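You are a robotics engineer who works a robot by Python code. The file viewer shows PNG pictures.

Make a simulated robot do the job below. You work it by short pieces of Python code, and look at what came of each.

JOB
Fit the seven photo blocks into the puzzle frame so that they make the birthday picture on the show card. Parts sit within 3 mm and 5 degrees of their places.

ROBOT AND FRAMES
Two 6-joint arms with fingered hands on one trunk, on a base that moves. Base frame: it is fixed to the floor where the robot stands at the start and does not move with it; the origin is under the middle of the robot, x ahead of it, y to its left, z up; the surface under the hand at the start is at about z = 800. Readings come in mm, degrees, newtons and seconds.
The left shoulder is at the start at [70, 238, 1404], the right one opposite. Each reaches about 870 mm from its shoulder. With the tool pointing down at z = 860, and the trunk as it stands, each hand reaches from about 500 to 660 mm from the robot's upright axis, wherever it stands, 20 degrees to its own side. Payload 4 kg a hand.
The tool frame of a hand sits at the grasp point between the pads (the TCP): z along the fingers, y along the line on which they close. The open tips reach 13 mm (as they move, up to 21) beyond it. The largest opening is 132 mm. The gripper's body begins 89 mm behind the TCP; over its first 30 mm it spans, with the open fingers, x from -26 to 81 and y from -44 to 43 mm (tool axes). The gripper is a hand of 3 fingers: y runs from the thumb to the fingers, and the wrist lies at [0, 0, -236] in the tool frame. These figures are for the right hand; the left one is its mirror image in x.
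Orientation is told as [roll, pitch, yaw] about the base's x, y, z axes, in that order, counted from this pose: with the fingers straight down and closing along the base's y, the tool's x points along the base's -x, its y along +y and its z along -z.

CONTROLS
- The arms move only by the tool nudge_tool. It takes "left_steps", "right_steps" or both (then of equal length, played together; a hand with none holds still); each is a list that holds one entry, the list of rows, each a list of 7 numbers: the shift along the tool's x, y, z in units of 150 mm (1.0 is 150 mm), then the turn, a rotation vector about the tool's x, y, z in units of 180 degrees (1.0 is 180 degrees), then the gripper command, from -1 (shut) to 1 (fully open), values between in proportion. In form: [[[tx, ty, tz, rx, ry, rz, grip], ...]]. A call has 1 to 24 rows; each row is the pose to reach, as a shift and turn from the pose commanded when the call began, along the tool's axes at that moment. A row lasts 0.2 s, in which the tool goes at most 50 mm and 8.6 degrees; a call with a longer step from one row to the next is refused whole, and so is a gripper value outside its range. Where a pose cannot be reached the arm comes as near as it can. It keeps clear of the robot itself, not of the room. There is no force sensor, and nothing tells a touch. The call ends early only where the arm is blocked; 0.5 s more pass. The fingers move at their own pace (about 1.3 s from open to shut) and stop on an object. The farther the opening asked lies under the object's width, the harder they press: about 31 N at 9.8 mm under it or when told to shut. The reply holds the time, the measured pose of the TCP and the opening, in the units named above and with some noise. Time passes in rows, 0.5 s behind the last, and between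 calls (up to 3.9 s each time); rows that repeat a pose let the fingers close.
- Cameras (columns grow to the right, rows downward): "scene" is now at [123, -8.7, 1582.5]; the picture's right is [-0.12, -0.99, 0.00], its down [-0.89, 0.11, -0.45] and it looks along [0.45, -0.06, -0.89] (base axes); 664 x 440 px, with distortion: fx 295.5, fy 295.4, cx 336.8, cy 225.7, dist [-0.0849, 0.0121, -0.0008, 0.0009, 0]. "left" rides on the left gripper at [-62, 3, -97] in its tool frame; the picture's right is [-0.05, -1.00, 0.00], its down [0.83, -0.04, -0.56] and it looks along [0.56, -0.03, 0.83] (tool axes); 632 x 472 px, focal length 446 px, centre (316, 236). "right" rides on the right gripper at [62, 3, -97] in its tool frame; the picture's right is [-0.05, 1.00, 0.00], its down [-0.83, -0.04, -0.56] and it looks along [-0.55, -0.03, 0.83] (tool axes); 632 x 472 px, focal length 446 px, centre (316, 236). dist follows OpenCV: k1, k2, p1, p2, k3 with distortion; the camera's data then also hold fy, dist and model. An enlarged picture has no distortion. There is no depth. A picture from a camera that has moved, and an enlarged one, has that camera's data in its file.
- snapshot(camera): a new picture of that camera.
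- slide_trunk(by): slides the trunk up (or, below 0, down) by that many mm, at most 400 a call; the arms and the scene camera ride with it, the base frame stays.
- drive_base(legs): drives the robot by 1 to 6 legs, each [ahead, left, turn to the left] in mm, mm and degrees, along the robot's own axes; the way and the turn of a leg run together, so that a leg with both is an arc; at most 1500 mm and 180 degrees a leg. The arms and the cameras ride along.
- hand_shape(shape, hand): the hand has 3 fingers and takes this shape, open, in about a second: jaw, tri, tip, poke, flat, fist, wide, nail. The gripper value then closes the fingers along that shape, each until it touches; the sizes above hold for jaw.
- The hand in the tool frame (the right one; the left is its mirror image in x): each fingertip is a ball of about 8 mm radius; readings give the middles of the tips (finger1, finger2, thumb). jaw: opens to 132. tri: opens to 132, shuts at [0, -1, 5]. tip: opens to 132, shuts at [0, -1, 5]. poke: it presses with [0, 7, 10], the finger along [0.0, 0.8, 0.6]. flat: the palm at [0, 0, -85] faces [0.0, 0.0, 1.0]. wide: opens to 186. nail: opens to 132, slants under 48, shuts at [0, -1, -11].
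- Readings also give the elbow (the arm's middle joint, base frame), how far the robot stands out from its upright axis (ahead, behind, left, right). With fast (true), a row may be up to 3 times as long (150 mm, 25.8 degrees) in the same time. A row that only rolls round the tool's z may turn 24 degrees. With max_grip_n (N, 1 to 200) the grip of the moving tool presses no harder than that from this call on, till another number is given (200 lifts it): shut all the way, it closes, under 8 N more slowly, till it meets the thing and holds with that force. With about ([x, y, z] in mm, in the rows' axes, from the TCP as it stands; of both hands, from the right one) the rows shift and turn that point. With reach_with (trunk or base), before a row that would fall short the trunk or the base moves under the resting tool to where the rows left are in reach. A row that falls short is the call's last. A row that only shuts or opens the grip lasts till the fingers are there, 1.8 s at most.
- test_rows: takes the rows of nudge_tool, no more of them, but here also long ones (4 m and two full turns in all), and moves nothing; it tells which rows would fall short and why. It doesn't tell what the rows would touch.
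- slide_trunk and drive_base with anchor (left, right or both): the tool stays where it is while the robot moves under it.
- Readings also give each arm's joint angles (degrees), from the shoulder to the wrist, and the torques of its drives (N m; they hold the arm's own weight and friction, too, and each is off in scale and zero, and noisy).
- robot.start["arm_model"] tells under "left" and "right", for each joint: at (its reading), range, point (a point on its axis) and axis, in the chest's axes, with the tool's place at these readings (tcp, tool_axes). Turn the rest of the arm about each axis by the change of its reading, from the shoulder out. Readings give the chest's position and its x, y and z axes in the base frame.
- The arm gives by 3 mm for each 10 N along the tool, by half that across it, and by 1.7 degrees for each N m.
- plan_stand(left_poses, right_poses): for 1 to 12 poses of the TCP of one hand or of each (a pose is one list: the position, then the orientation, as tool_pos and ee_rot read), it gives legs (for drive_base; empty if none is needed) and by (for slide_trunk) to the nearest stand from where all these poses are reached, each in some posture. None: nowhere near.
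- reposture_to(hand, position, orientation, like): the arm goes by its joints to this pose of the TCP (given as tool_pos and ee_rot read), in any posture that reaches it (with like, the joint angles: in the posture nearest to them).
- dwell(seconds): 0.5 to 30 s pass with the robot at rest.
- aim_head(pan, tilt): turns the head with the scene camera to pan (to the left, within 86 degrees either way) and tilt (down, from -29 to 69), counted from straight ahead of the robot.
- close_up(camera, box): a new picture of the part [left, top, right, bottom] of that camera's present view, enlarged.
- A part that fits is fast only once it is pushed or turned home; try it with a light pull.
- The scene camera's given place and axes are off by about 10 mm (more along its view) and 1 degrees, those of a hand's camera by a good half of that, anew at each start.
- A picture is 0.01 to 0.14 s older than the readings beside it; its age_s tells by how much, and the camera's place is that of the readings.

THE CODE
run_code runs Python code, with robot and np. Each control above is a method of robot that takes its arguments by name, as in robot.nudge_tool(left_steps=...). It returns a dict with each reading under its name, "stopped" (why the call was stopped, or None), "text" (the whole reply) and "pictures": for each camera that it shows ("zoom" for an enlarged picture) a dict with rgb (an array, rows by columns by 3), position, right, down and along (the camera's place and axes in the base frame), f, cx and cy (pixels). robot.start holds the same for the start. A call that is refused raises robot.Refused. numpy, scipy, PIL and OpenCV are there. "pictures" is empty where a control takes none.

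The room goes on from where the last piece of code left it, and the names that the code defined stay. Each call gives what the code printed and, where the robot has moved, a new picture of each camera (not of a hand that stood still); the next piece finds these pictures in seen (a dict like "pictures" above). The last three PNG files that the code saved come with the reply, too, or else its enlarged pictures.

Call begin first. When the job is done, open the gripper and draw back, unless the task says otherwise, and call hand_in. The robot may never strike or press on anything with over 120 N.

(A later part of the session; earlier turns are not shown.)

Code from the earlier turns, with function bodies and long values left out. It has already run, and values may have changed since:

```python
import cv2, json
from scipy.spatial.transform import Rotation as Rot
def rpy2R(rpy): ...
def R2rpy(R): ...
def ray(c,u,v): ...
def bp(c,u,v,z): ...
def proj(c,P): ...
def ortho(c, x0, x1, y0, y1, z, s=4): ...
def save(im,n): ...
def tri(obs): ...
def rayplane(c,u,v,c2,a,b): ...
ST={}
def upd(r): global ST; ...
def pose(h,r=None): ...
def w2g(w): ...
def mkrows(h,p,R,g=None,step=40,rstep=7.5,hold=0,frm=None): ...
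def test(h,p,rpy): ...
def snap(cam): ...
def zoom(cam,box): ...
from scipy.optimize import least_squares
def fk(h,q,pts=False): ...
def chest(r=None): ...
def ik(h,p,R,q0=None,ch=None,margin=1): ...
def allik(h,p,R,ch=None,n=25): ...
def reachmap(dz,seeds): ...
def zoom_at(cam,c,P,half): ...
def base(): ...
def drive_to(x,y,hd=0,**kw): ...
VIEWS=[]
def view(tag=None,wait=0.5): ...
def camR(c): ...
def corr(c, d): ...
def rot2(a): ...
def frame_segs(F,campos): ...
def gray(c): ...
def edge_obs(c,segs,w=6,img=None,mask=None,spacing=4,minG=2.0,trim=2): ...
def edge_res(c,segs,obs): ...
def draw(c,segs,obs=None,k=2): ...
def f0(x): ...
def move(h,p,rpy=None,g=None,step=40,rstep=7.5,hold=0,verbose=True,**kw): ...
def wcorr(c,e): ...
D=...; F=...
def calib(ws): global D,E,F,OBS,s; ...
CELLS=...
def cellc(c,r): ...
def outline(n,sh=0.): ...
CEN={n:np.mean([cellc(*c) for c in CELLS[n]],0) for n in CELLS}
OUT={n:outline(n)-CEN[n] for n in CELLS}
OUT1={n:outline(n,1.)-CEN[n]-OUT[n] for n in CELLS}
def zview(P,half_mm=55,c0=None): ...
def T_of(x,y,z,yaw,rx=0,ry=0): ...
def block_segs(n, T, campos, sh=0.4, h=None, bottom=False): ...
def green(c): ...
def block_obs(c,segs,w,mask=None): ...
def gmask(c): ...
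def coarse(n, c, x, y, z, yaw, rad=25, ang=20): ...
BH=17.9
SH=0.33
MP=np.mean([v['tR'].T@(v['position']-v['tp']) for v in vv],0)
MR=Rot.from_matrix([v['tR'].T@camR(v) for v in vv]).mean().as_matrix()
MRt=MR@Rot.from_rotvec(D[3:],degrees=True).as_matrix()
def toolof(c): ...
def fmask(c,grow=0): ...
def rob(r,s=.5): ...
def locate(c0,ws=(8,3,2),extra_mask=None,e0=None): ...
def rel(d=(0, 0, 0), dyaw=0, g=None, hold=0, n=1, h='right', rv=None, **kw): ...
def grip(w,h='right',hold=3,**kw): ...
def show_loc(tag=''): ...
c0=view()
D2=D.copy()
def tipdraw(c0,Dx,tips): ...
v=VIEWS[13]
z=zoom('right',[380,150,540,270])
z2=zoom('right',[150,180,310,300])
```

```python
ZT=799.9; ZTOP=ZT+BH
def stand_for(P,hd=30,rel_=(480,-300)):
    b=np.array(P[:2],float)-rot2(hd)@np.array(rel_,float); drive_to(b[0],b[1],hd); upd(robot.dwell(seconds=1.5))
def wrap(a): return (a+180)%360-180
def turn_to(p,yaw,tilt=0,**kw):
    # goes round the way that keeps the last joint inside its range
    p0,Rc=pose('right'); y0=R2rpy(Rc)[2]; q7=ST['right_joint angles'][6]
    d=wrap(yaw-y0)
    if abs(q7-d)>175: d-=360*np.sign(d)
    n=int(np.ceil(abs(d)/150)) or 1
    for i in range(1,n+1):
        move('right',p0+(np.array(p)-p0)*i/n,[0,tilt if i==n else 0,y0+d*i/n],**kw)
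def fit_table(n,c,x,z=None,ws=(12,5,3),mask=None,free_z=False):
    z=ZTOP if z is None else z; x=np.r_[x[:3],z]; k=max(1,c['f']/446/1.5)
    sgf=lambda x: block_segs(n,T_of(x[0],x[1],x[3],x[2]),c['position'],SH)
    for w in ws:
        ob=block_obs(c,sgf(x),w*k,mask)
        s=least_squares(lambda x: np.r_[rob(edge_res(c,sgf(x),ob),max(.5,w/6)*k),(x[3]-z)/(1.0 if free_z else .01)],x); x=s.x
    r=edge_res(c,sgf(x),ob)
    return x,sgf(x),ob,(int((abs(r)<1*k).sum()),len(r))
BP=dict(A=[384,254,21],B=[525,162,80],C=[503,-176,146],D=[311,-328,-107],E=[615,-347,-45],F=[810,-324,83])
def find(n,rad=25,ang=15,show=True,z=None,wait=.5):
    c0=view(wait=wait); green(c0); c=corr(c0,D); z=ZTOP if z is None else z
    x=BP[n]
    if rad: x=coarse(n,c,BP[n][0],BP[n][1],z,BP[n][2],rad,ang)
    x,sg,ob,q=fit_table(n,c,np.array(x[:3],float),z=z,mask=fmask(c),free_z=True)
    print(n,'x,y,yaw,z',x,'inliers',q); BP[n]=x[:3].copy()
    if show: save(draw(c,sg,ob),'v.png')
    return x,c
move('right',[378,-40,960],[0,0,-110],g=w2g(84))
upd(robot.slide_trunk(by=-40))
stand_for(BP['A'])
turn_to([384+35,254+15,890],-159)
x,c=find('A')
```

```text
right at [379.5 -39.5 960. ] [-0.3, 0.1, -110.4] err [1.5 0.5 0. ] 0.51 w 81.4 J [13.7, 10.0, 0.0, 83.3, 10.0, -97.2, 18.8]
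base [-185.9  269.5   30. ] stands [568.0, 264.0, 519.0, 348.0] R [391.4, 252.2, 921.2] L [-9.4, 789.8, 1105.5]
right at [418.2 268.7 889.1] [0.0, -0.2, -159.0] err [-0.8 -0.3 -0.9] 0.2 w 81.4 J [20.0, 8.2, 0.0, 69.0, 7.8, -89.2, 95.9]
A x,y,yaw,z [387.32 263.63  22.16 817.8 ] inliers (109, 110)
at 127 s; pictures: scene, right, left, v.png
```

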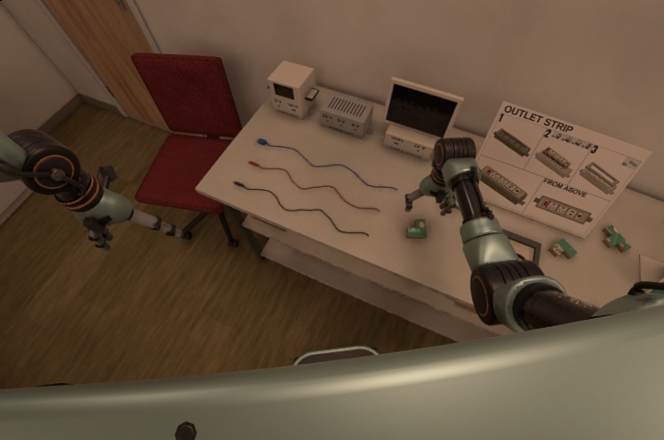

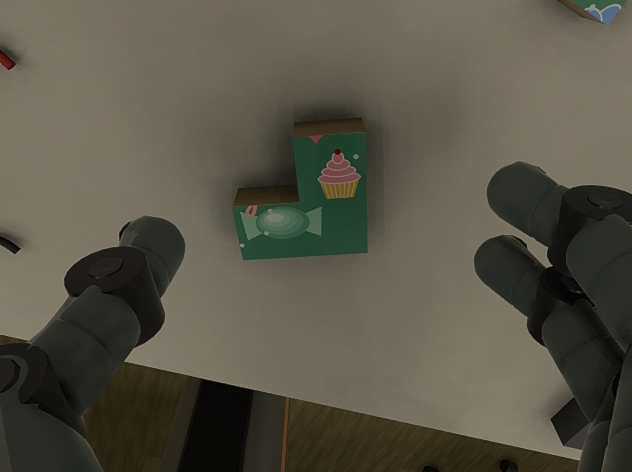

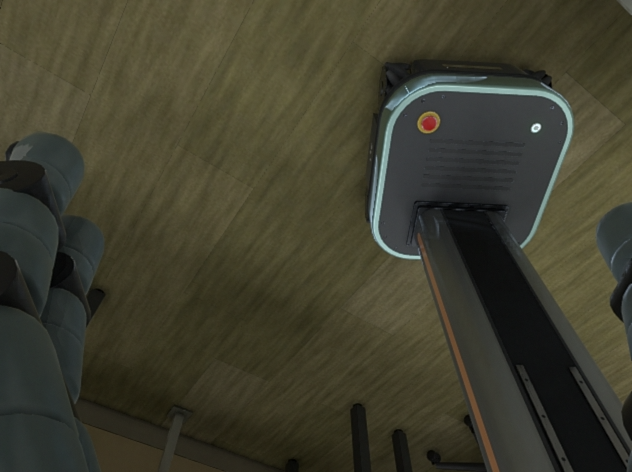

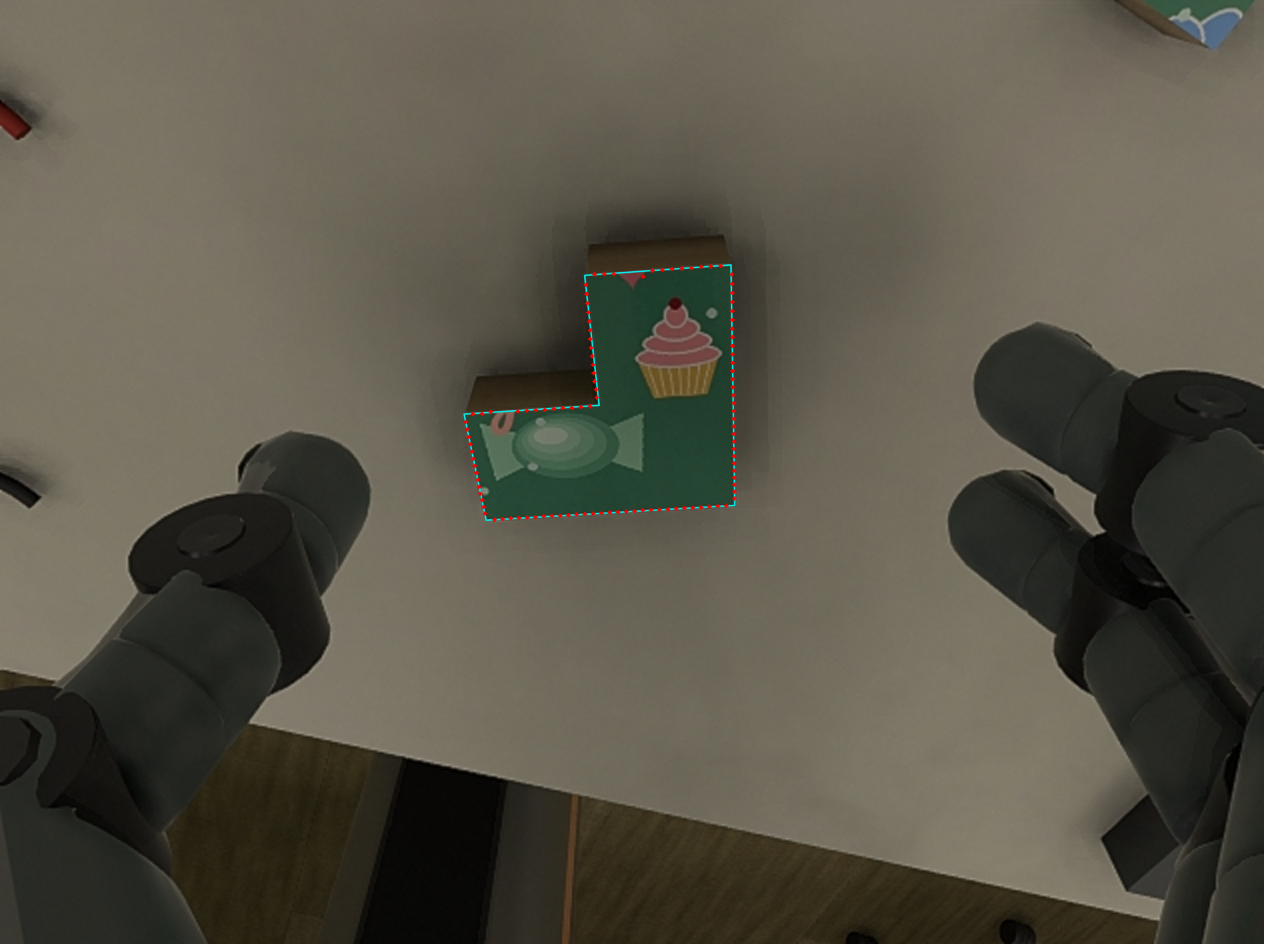

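```python
def grasp_err(n,x,c,gc,gyaw,dz):
    p,R=toolof(c); tgt=np.r_[x[:2]+rot2(x[2])@(np.array(gc)-CEN[n]),x[3]+dz]
    Rt=rpy2R([0,0,x[2]+gyaw]); rv=Rot.from_matrix(Rt@R.T).as_rotvec(degrees=True)
    return tgt-p,rv
def approach(n,gc,gyaw,dz=2.,hs=(30,12,0),z=None):
    x=BP[n]; z=ZTOP if z is None else z
    tgt=np.r_[x[:2]+rot2(x[2])@(np.array(gc)-CEN[n]),z+dz]
    turn_to(tgt+[0,0,hs[0]+10],x[2]+gyaw,step=25)
    for hh in hs:
        x,c=find(n,rad=0,show=False,z=z); d,rv=grasp_err(n,x,c,gc,gyaw,dz+hh); print('  step',d,rv)
        assert np.linalg.norm(d[:2])<8
        rel(d,rv=rv,n=max(1,int(abs(d[2])/8)+1))
    for i in range(3):
        x,c=find(n,rad=0,z=z); d,rv=grasp_err(n,x,c,gc,gyaw,dz); print('  left',d,rv)
        if abs(d[2])<.6 and np.linalg.norm(d[:2])<1.3 and np.linalg.norm(rv)<.6: break
        if i<2: rel(d*.8,rv=rv*.8)
grip(76)
approach('A',(-70,-30),180,2.)
```

```text
right at [380.4 266.7 860.8] [0.1, 0.4, -158.0] err [-0.4   0.33  1.  ] 0.44 w 75.5 J [13.3, 6.2, 0.0, 73.3, 6.0, -86.1, 96.0]
A x,y,yaw,z [388.28 264.86  22.02 816.77] inliers (111, 111)
  step [  0.98   0.84 -11.59] [-0.07  0.38  0.11]
A x,y,yaw,z [389.15 264.82  22.14 816.5 ] inliers (111, 112)
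  step [ -1.12  -0.35 -17.65] [ 0.27 -0.08 -0.44]
A x,y,yaw,z [387.46 265.79  22.16 817.43] inliers (110, 110)
  step [  1.1    0.2  -12.17] [-0.42 -0.07  0.19]
A x,y,yaw,z [387.52 263.95  22.2  816.28] inliers (108, 109)
  left [ 0.35  0.8  -0.75] [0.09 0.27 0.16]
A x,y,yaw,z [389.5  263.67  22.21 817.27] inliers (111, 111)
  left [-0.21 -0.14  0.06] [ 0.26 -0.25  0.12]
at 135 s; pictures: scene, right, v.png
```

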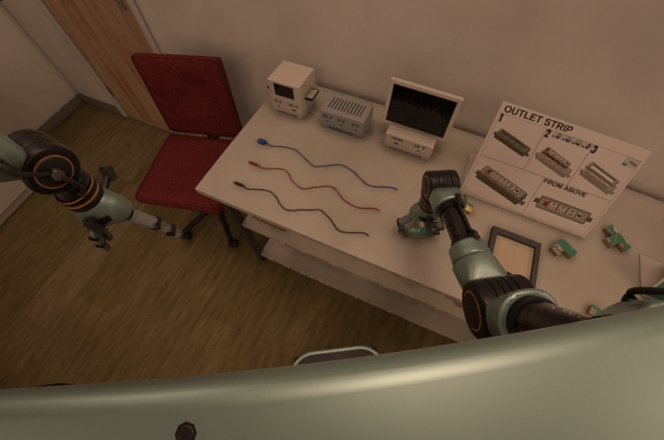

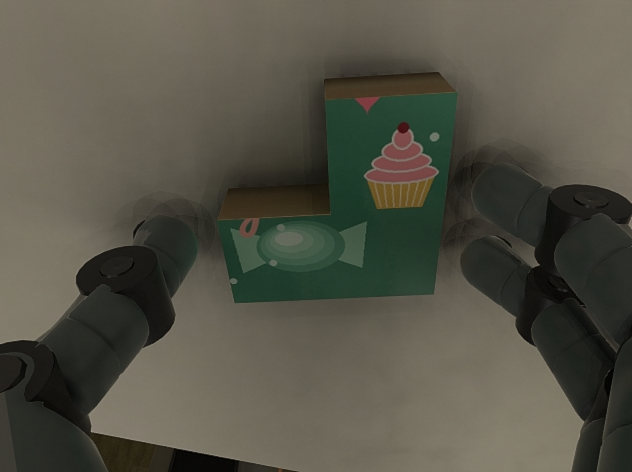

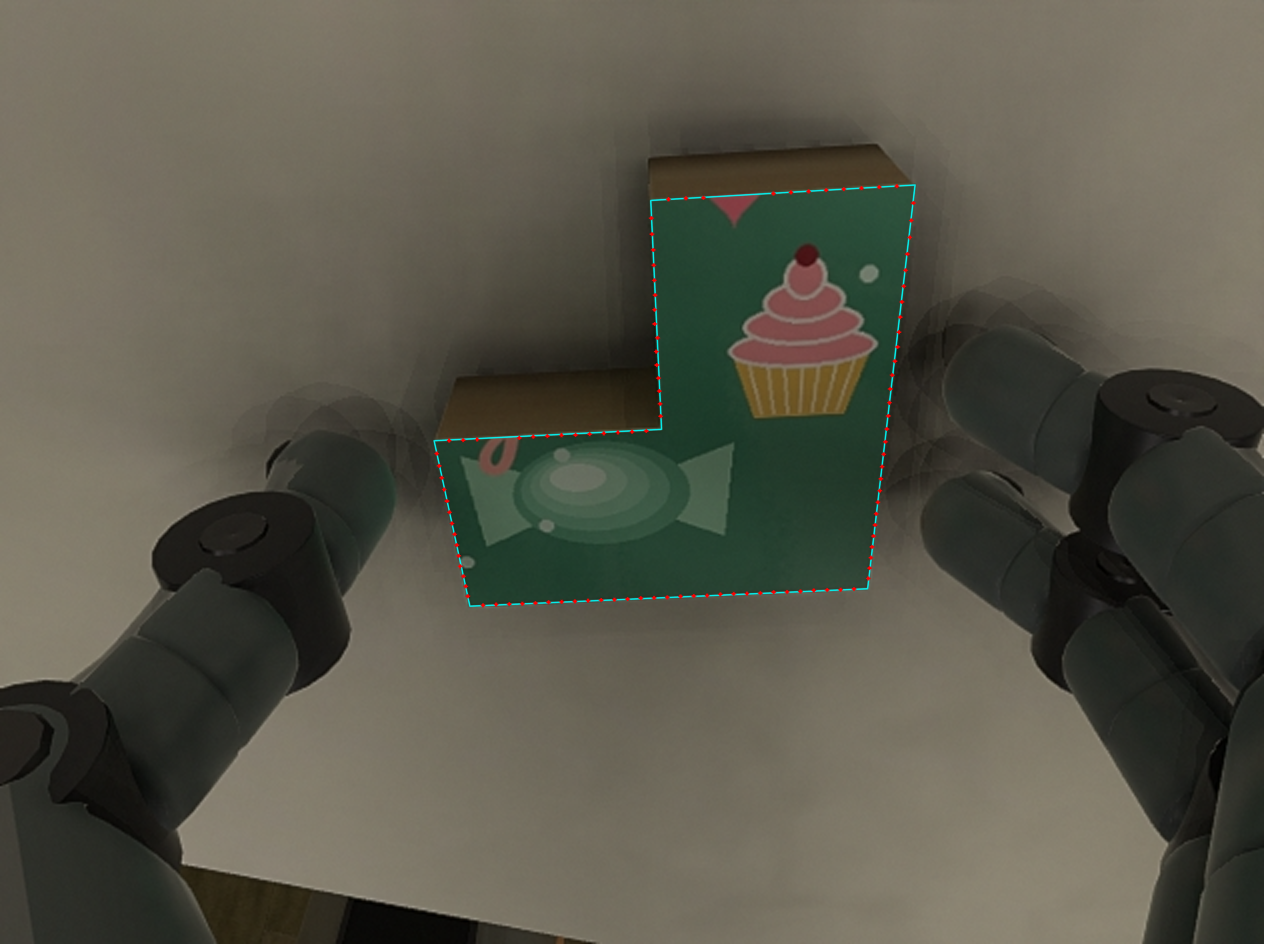

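```python
def Tm(p,R): T=np.eye(4); T[:3,:3]=R; T[:3,3]=p; return T
FLIP=np.diag([-1.,1,-1,1])   # tool frame -> upright hand frame (x away from the camera, z up)
def handT(c): return Tm(*toolof(c))@FLIP
HELD={}
def xyzr(T):
    e=Rot.from_matrix(T[:3,:3]).as_euler('xyz',degrees=True); return np.r_[T[:3,3],e[2],e[0],e[1]]
def held(n,c0=None,x0=None,ws=(10,4,2.5),show=True,tilt_sd=3.,bottom=True,verbose=True):
    c0=c0 or view(); green(c0); gray(c0); c=corr(c0,D); Th=handT(c); m=fmask(c,-1.5)
    x=np.array(HELD[n] if x0 is None else x0,float); xi=x.copy()
    for w in ws:
        sgf=lambda x: block_segs(n,Th@T_of(*x),c['position'],SH,bottom=bottom and w<5)
        ob=block_obs(c,sgf(x),w,m)
        s=least_squares(lambda x: np.r_[rob(edge_res(c,sgf(x),ob),max(.5,w/6)),(x[4:]-xi[4:])/tilt_sd,(x[:3]-xi[:3])/5],x); x=s.x
    r=edge_res(c,sgf(x),ob); sd=np.sqrt(np.diag(np.linalg.inv(s.jac.T@s.jac)))
    if verbose: print('held',n,x,'sd',sd,'inl',(abs(r)<1).sum(),len(r),'w',ST['right_grip_width'])
    if show: save(draw(c,sgf(x),ob),'v.png')
    HELD[n]=x; return x
def close_on(n,force=10):
    x,c=find(n,rad=0,show=False,wait=0)
    HELD[n]=xyzr(np.linalg.inv(handT(c))@T_of(x[0],x[1],x[3],x[2])); print('before',HELD[n])
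    r=rel(g=-1,hold=5,max_grip_n=force); print(r['right_grip_width'],r['right_fingertips'])
    held(n)
close_on('A',10)
rel([0,0,25],n=4); held('A'); print(ST['right_fingertips'])
```

```text
A x,y,yaw,z [389.5  263.68  22.2  817.27] inliers (108, 109)
before [  -4.78    5.03   -1.93 -179.88    0.15   -0.33]
54.7 [[11.5, 34.3, 5.0], [-11.6, 34.9, 4.6], [-0.1, -37.0, 3.7]]
held A [  -4.57    4.9    -1.62 -179.88    0.67   -0.64] sd [0.04 0.03 0.08 0.07 0.14 0.1 ] inl 110 111 w 54.7
held A [  -4.59    4.9    -1.64 -179.85    0.71   -0.67] sd [0.05 0.03 0.1  0.07 0.15 0.12] inl 87 93 w 54.7
[[11.5, 34.3, 5.0], [-11.6, 34.9, 4.6], [-0.1, -37.0, 3.7]]
at 140 s; pictures: scene, right, v.png
```

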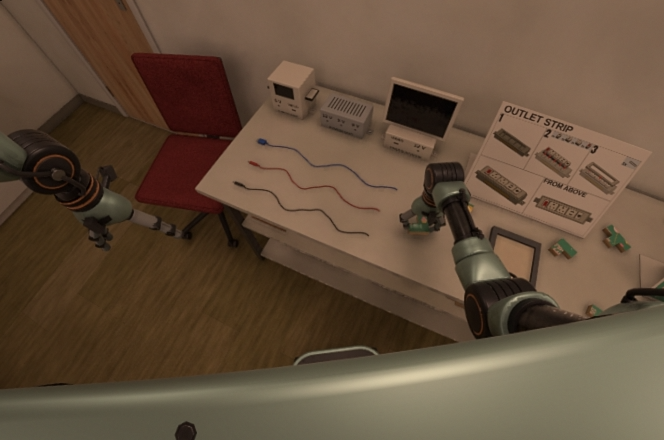

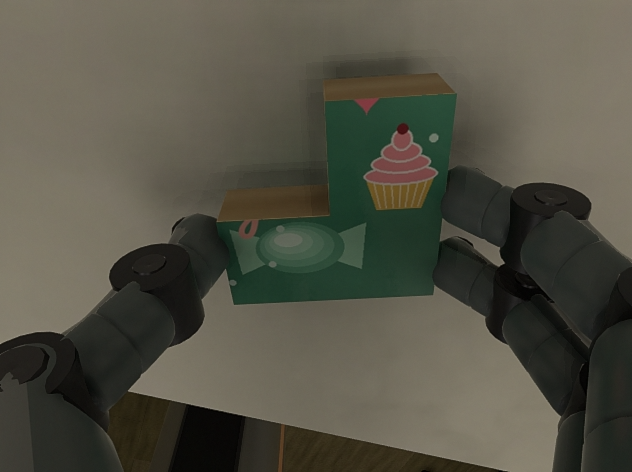

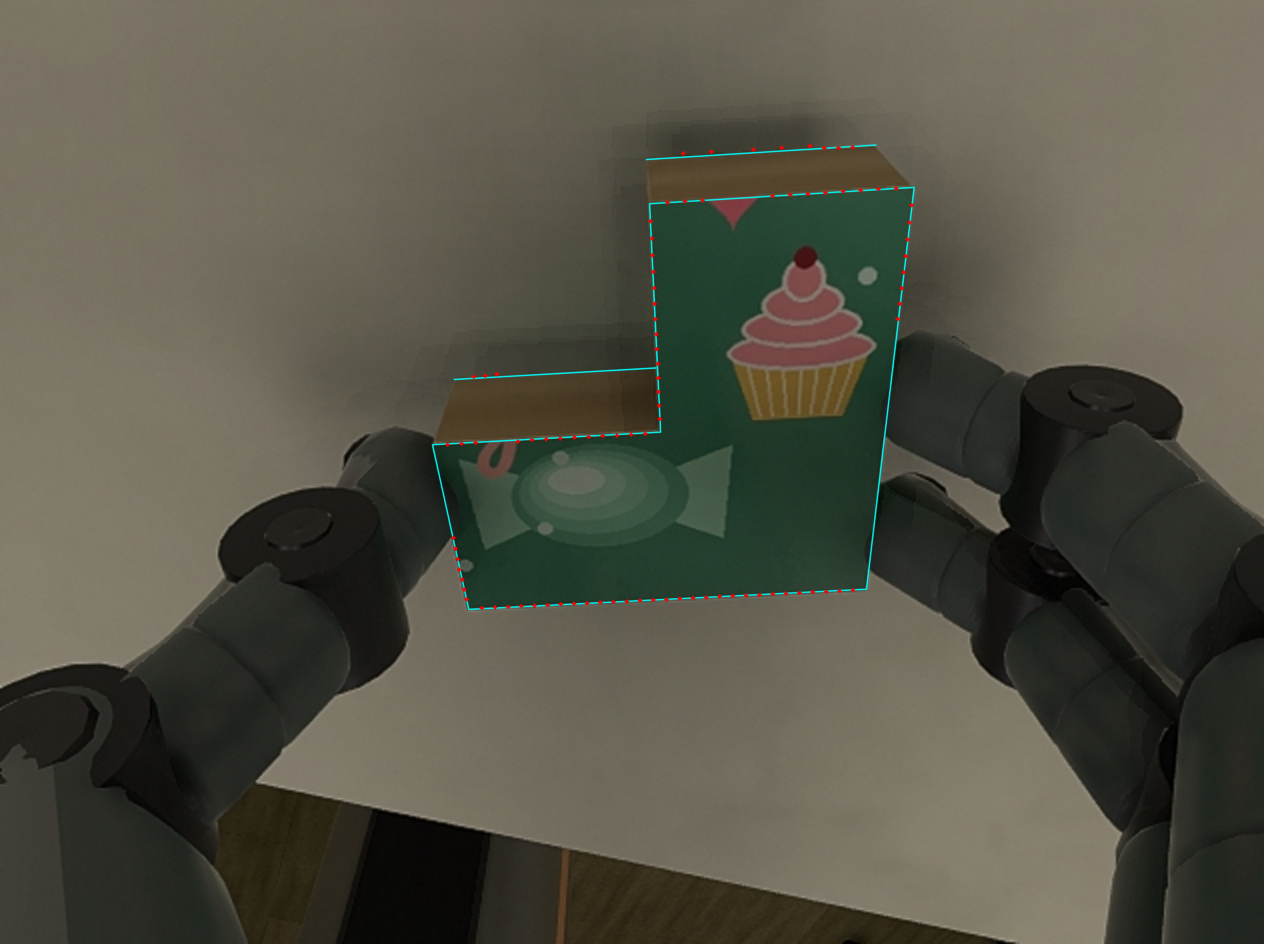

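```python
PLACED={}   # name -> [dX,dY,dyaw] from the nominal place, in frame axes
def TF(): return T_of(F[0],F[1],F[8],F[2])
def nominal(n,d=(0,0,0),dz=0): return TF()@T_of(CEN[n][0]+d[0],CEN[n][1]+d[1],BH+dz,d[2])
def bmask(c,n,T,grow=1.5):
    H,W=c['rgb'].shape[:2]; m=np.zeros((H,W),np.uint8)
    for cc in CELLS[n]:
        q=cellc(*cc)-CEN[n]; h=15+grow
        P=np.array([[q[0]+a,q[1]+b,z] for a in(-h,h) for b in(-h,h) for z in(grow/2,-BH)])@T[:3,:3].T+T[:3,3]
        if ((P-c['position'])@c['along']).min()<10: continue
        cv2.fillConvexPoly(m,cv2.convexHull(np.clip(proj(c,P),-5000,5000).astype(np.int32)),1)
    return m
def locate(c0,ws=(8,3,2),hn=None,psd=.8):
    gray(c0); c1=corr(c0,D); e=np.zeros(6)
    m0=fmask(c1)
    if hn: m0=m0|bmask(c1,hn,handT(c1)@T_of(*HELD[hn]),2)
    k=c0['f']/446
    for w in ws:
        c=wcorr(c1,e); sg=frame_segs(F,c['position']); m=m0.copy()
        for n,d in PLACED.items():
            if n!=hn: m|=bmask(c,n,nominal(n,d),2.5 if w>3 else 1.5)
        for s_ in sg:
            if w>3 and s_['pol']<0: s_['use']=False
            if s_['key'][0]==1 and s_['key'][2]=='t' and s_['pol']>0 and False: s_['use']=False
        ob=edge_obs(c,sg,w=w*k,mask=m,spacing=2,minG=1.5)
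        f=lambda e: np.concatenate([rob(edge_res(wcorr(c1,e),sg,ob),max(.5,w/6)*k)*.7,e[:3]/psd,e[3:]/.08])
        s=least_squares(f,e); e=s.x
    sd=np.sqrt(np.diag(np.linalg.inv(s.jac.T@s.jac)))
    return wcorr(c1,e),e,sd,sg,ob,m
def state(n,show=True,refit=False,wait=.5,tag=''):
    global LASTC
    c0=view(wait=wait)
    if refit: held(n,c0,ws=(4,2.5),show=False,bottom=False,tilt_sd=1.,verbose=True)
    c,e,sd,sg,ob,m=locate(c0,hn=n); LASTC=c
    Tb=handT(c)@T_of(*HELD[n]); x=xyzr(np.linalg.inv(nominal(n))@Tb@T_of(0,0,0,0))
    bot=(Tb@[0,0,-BH,1]); bot=(np.linalg.inv(nominal(n))@bot)[:3]+[0,0,BH]
    x[:3]=bot
    print(tag,'dX dY h yaw rx ry',x,'| e',e[:3],'sd',sd[:3],'tq',np.array(ST['right_joint torques'])[[0,1,3,4,5,6]])
    if show: save(draw(c,sg+block_segs(n,Tb,c['position'],SH),ob),'v.png')
    return x
def go(n,x,tgt,gain=1.,rot=True,n_=None,**kw):
    # x: measured state, tgt: dX,dY,h ; turns about the block's middle
    Rf=TF()[:3,:3]; d=Rf@(np.array(tgt[:3],float)-x[:3])*gain
    rv=np.zeros(3)
    if rot:
        rv=Rf@np.array([-x[4],-x[5],(tgt[3] if len(tgt)>3 else 0)-x[3]])*gain
        Tb=handT(LASTC)@T_of(*HELD[n]); arm=(Tb@[0,0,-BH,1])[:3]-toolof(LASTC)[0]
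        d=d-np.cross(np.radians(rv),arm)
    return rel(d,rv=rv,n=n_ or int(np.linalg.norm(d)/8)+1,**kw)
def hover(n,d=(0,0,0),h=45):
    Th=nominal(n,d,h)@np.linalg.inv(T_of(*HELD[n])); R=(Th@FLIP)[:3,:3]
    yaw=R2rpy(R)[2]; p0=pose('right')[0]
    turn_to([Th[0,3],Th[1,3],max(p0[2],Th[2,3])],yaw)
    move('right',Th[:3,3],R,step=20)
rel([0,0,65],n=3)
stand_for([378,-26],30,(480,-300))
held('A',bottom=False)
hover('A',(4,4,0),40)
x=state('A')
```

```text
base [-191.1   -1.7   30.1] stands [579.0, 267.0, 516.0, 359.0] R [381.0, -5.6, 908.3] L [-12.9, 517.4, 1106.8]
held A [  -4.51    4.86   -1.74 -180.      0.93   -0.34] sd [0.06 0.03 0.11 0.08 0.16 0.14] inl 79 81 w 54.7
right at [311.6 -51.5 908.5] [-0.1, 0.2, 178.6] err [-0.57 -0.77  0.  ] 0.26 w 54.7 J [-2.2, 11.2, 0.0, 99.7, 11.4, -97.1, 123.3]
right at [311.5 -52.1 869.4] [1.0, -0.7, 179.0] err [-0.67 -1.37 -1.24] 0.45 w 54.7 J [-1.0, 9.1, 0.0, 91.8, 8.5, -91.8, 121.3]
 dX dY h yaw rx ry [ 4.34  3.66 39.7   0.2  -0.12  0.28] | e [ 0.7  -0.63  0.26] sd [0.27 0.23 0.1 ] tq [ 6.3   1.22  6.58  0.12  0.14 -0.11]
at 148 s; pictures: scene, right, left, v.png
```

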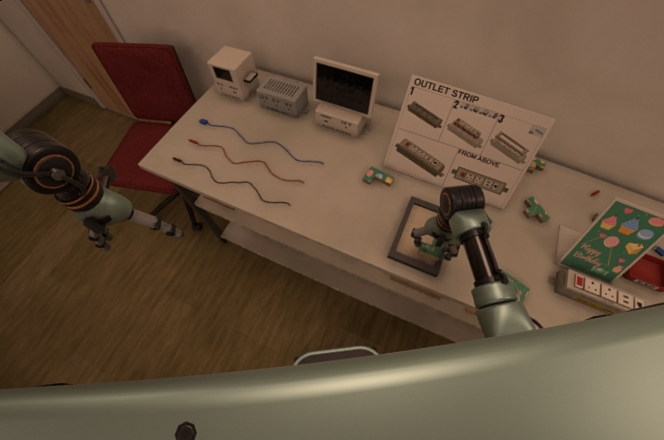

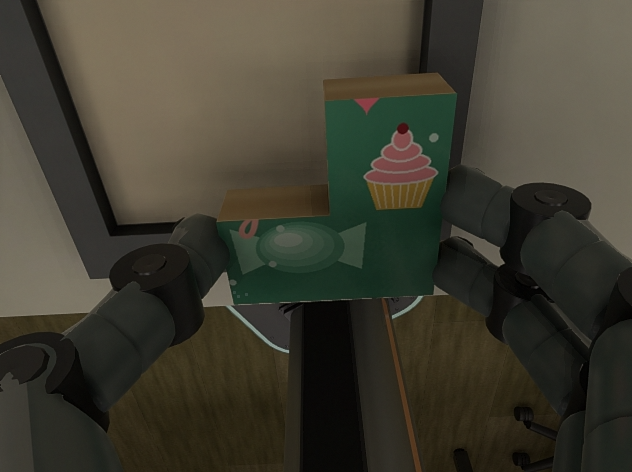

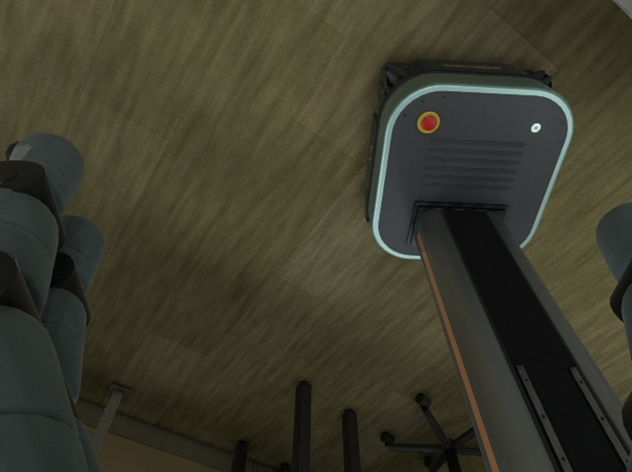

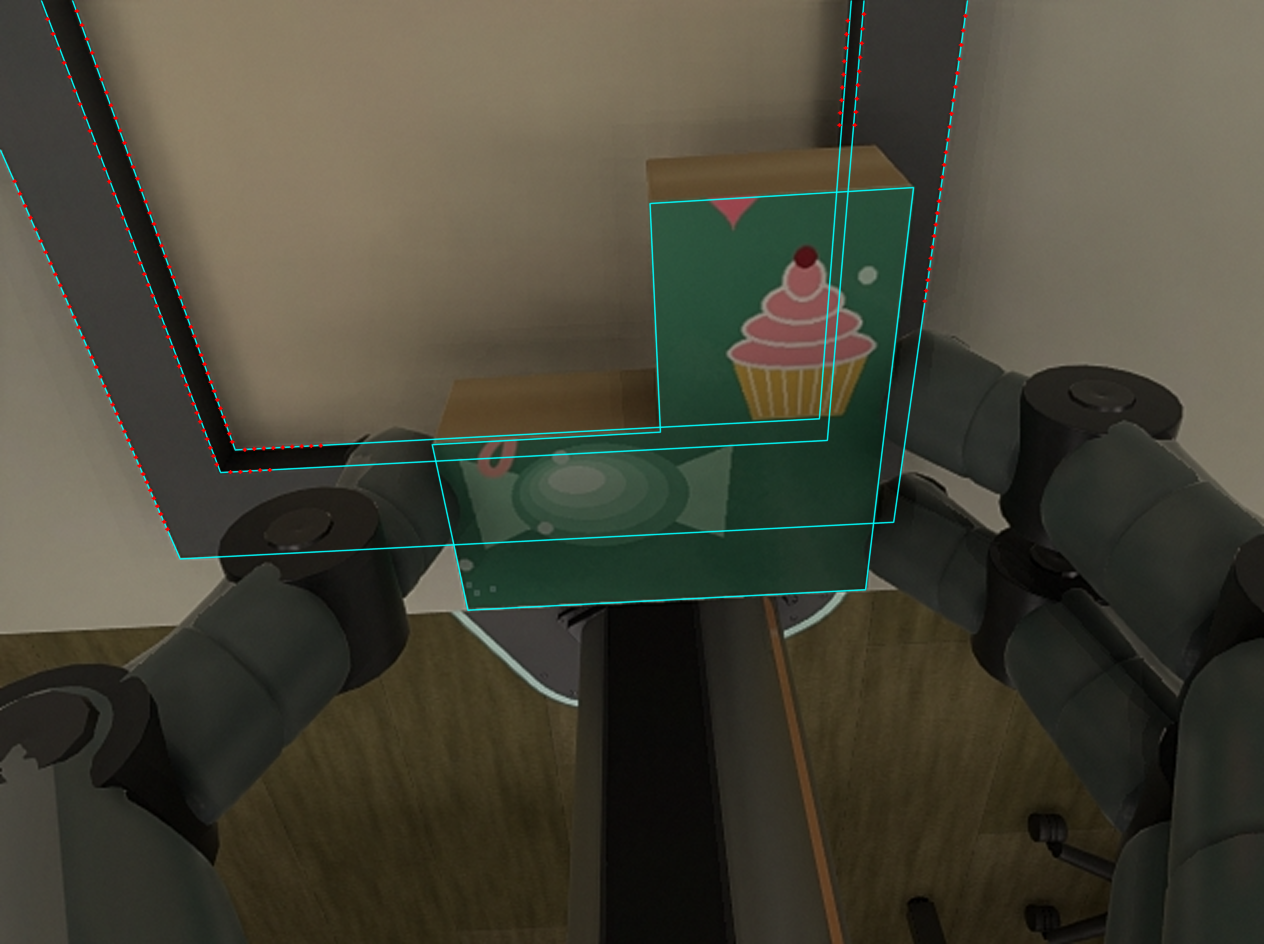

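```python
for h in [16,9,6,4.5]:
    go('A',x,[3,3,h]); x=state('A',tag=h)
held('A',bottom=False,show=False)
```

```text
16 dX dY h yaw rx ry [ 2.95  4.36 15.88  0.16  0.13 -0.17] | e [-0.02 -0.74  0.72] sd [0.8  0.21 0.09] tq [ 5.7   1.81  7.01  0.14  0.15 -0.1 ]
9 dX dY h yaw rx ry [ 3.31  2.23  8.72 -0.32  0.07 -0.14] | e [-0.72 -0.75  0.41] sd [0.24 0.2  0.1 ] tq [ 6.51  0.78  6.66  0.11  0.13 -0.1 ]
6 dX dY h yaw rx ry [ 3.17  2.9   7.01  0.2  -0.07 -0.12] | e [ 0.1  -0.46  0.37] sd [0.24 0.19 0.1 ] tq [ 5.91  1.43  6.64  0.14  0.15 -0.11]
4.5 dX dY h yaw rx ry [ 2.83  1.48  4.35 -0.31 -0.09  0.01] | e [-0.29  0.04  0.48] sd [0.24 0.19 0.11] tq [ 6.    1.26  6.58  0.11  0.17 -0.1 ]
held A [  -4.97    4.87   -1.   -179.95    0.62   -0.91] sd [0.07 0.04 0.12 0.08 0.15 0.13] inl 79 81 w 54.7
at 153 s; pictures: scene, right, v.png
```

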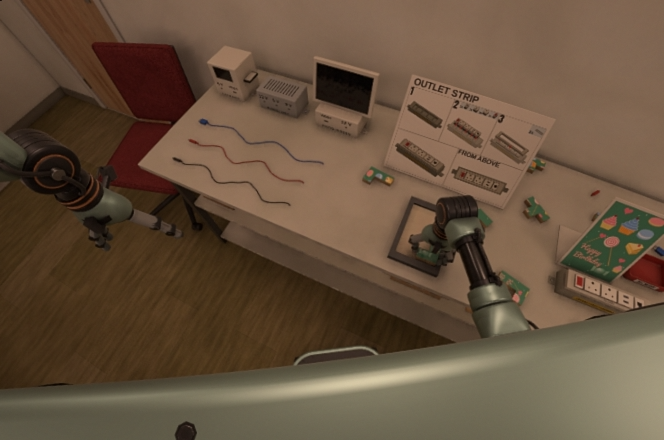

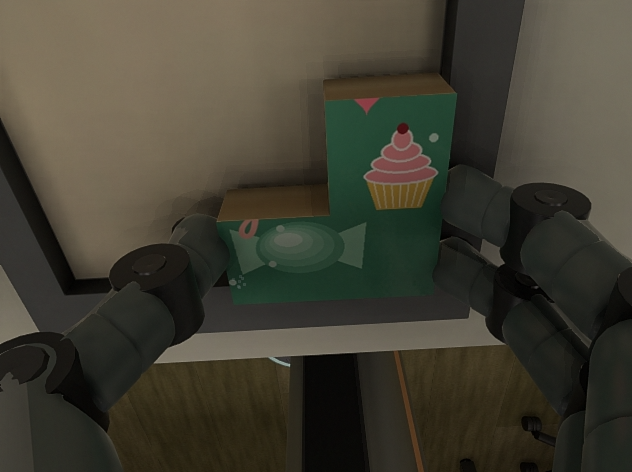

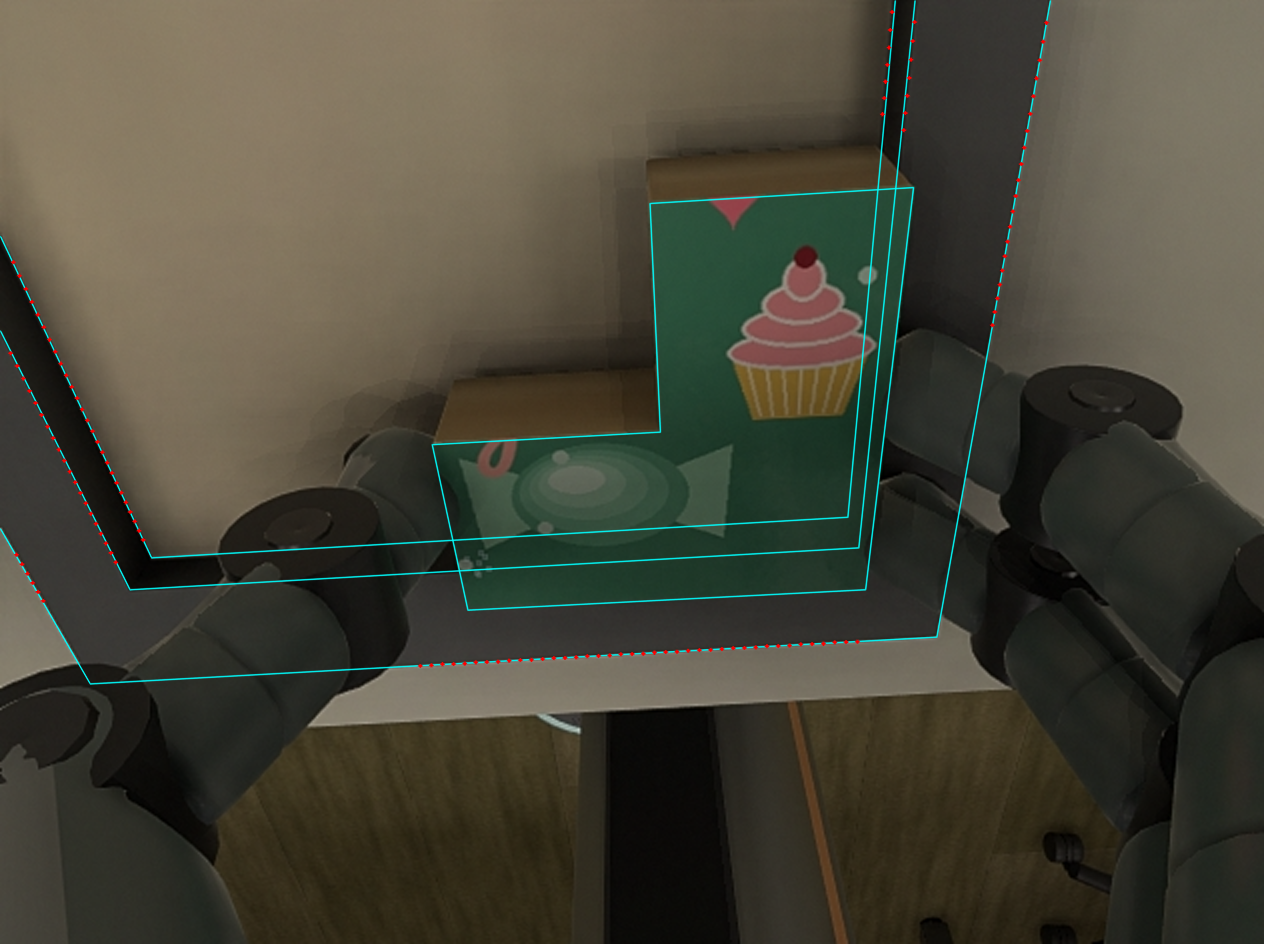

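```python
REF={}
def norm_img(c):
    g=c['rgb'].astype(np.float32); g=np.log(g[...,0]*.6+g[...,1]*.2+g[...,2]*.2+8)
    g=cv2.GaussianBlur(g,(0,0),.8); g=g-cv2.GaussianBlur(g,(0,0),6)
    return np.clip(128+g*200,0,255).astype(np.uint8)
def set_ref(n,c0=None):
    c0=c0 or view(); c=corr(c0,D); Tb=handT(c)@T_of(*HELD[n])
    O=OUT[n]+3.2*OUT1[n]; P=np.c_[O,np.zeros(len(O))]@Tb[:3,:3].T+Tb[:3,3]
    m=np.zeros(c['rgb'].shape[:2],np.uint8); cv2.fillPoly(m,[proj(c,P).astype(np.int32)],1); m&=1-fmask(c,2)
    im=norm_img(c0); pts=cv2.goodFeaturesToTrack(im,80,.06,6,mask=m,blockSize=7)[:,0]
    Q=[]
    for u,v in pts:
        d=ray(c,u,v); t=((Tb[:3,3]-c['position'])@Tb[:3,2])/(d@Tb[:3,2]); Q.append(Tb[:3,:3].T@(c['position']+t*d-Tb[:3,3]))
    REF[n]=dict(im=im,pts=pts.astype(np.float32),Q=np.array(Q),x=HELD[n].copy())
def track(n,c0):
    R_=REF[n]; c=corr(c0,D); im=norm_img(c0)
    p1,st,err=cv2.calcOpticalFlowPyrLK(R_['im'],im,R_['pts'][:,None],None,winSize=(17,17),maxLevel=2,criteria=(3,40,.003))
    ok=st[:,0]>0; p1=p1[ok,0]; Q=R_['Q'][ok]; Th=handT(c)
    def f(x):
        T=Th@T_of(*x); return np.r_[rob((proj(c,Q@T[:3,:3].T+T[:3,3])-p1).ravel(),.25),(x-R_['x'])/[1,1,.5,1,.7,.7]]
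    s=least_squares(f,R_['x']); return s.x,np.median(p1-R_['pts'][ok],0)
def state(n,show=True,wait=.5,tag='',psd=.8):
    global LASTC
    c0=view(wait=wait); sl=''
    if n in REF:
        xh,fl=track(n,c0); HELD[n]=xh; sl='slip '+str(xh-REF[n]['x'])+' px '+str(fl)
    c,e,sd,sg,ob,m=locate(c0,hn=n,psd=psd); LASTC=c
    Tb=handT(c)@T_of(*HELD[n]); x=xyzr(np.linalg.inv(nominal(n))@Tb)
    x[:3]=(np.linalg.inv(nominal(n))@Tb@[0,0,-BH,1])[:3]+[0,0,BH]
    print(tag,'dX dY h yaw rx ry',x,'| e',e[:3],'sd',sd[:3],'\n      tq',np.array(ST['right_joint torques'])[[0,1,3,4,5,6]],sl)
    if show: save(draw(c,sg+block_segs(n,Tb,c['position'],SH),ob),'v.png')
    return x
HELD['A']=np.array([-4.58,4.9,-1.65,-179.9,0.6,-0.5]); set_ref('A'); print(len(REF['A']['Q']))
x=state('A')
go('A',x,[0,0,4.3]); x=state('A',tag='slide')
go('A',x,[-.5,-.5,3.0],rot=False); x=state('A',tag='down')
```

```text
33
 dX dY h yaw rx ry [ 2.94  1.38  4.44 -0.19 -0.43 -0.14] | e [-0.3   0.08  0.47] sd [0.24 0.19 0.1 ] 
      tq [ 6.06  1.23  6.6   0.15  0.16 -0.11] slip [-0.01 -0.    0.01  0.   -0.01 -0.  ] px [-0.  0.]
slide dX dY h yaw rx ry [-0.04  0.37  3.73  0.31 -0.    0.23] | e [ 0.35 -0.01  0.08] sd [0.24 0.19 0.11] 
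      tq [ 5.79  1.24  6.71  0.14  0.17 -0.08] slip [ 0.01  0.01 -0.01  0.01  0.    0.05] px [ 0. -0.]
down dX dY h yaw rx ry [-0.09 -0.21  3.27  0.2  -0.46 -0.26] | e [ 0.1  -0.28  0.38] sd [0.23 0.19 0.11] 
      tq [ 5.85  1.5   6.33  0.23  0.17 -0.12] slip [ 0.04 -0.31  0.33 -0.09 -0.33 -0.33] px [-0.99  1.09]
at 156 s; pictures: scene, right, v.png
```

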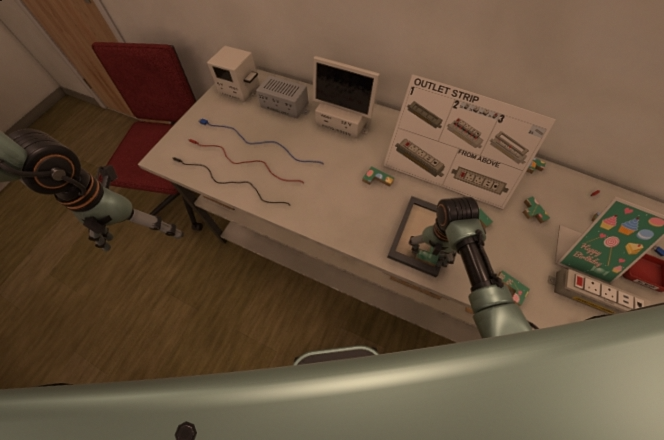

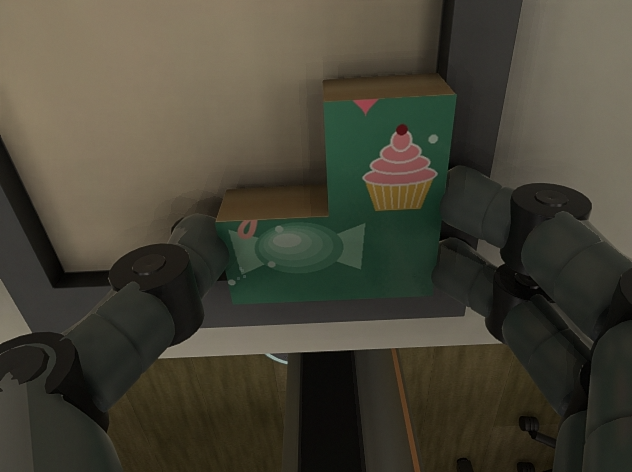

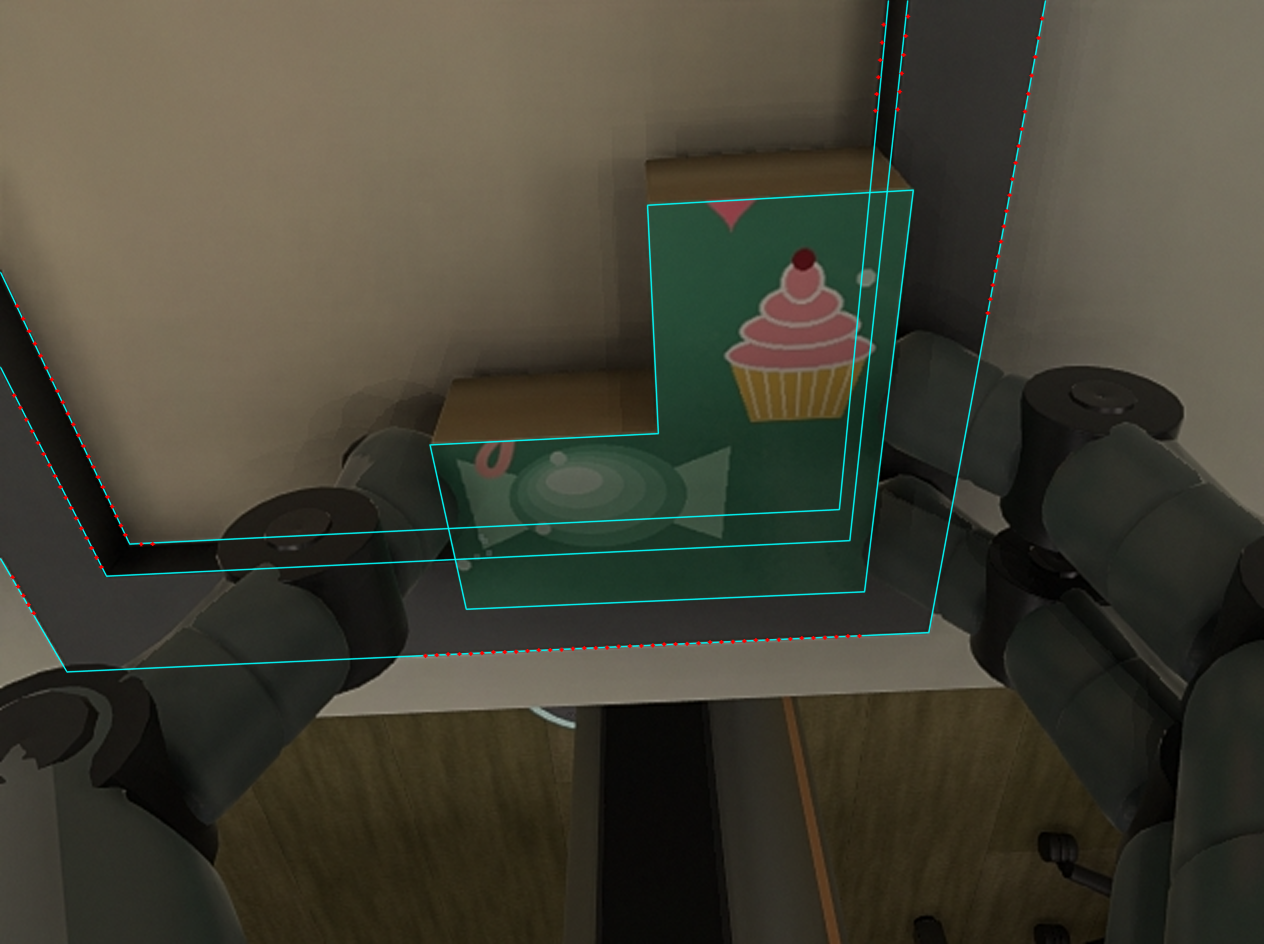

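```python
def placed_fit(n,c,x0=None,ws=(6,3,2),free=False,mask=None):
    x=np.r_[(PLACED[n] if x0 is None else x0)[:3],0,0,0]; k=c['f']/446
    Tn=lambda x: nominal(n,x[:3],x[3])@T_of(0,0,0,0,x[4],x[5])
    sgf=lambda x: block_segs(n,Tn(x),c['position'],SH)
    for w in ws:
        ob=block_obs(c,sgf(x),w*k,mask)
        s=least_squares(lambda x: np.r_[rob(edge_res(c,sgf(x),ob),.5*k),x[3:]/(3 if free else .02),x[:3]/5],x); x=s.x
    r=edge_res(c,sgf(x),ob); sd=np.sqrt(np.diag(np.linalg.inv(s.jac.T@s.jac)))
    return x,sd,sgf(x),ob,(int((abs(r)<k).sum()),len(r))
def survey(names=None,wait=.5,store=True):
    c0=view(wait=wait); green(c0); c,e,sd,sg,ob,m=locate(c0); fm=fmask(c); print('e',e,'sd',sd[:3])
    for n in names or PLACED:
        x,sd,s2,o2,q=placed_fit(n,c,mask=fm); xf=placed_fit(n,c,x0=x,mask=fm,free=True,ws=(4,2))[0]
        print(n,x[:3],'sd',sd[:3],q,'free',xf)
        if store: PLACED[n]=x[:3]
        sg=sg+s2; ob.update(o2)
    save(draw(c,sg,ob),'v.png'); return c
r=grip(66,hold=4); print(r['right_grip_width'])
PLACED['A']=np.zeros(3)
rel([0,0,30],n=5)
grip(100,hold=1); rel([45,15,30],n=2)
c=survey()
```

```text
65.1
e [ 0.28 -0.78 -0.37 -0.05  0.05 -0.04] sd [0.23 0.2  0.09]
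A [-0.57  0.43  0.32] sd [0.05 0.05 0.11] (98, 107) free [ 0.7   0.8   0.18  1.96 -0.44 -0.47]
at 162 s; pictures: scene, right, v.png
```

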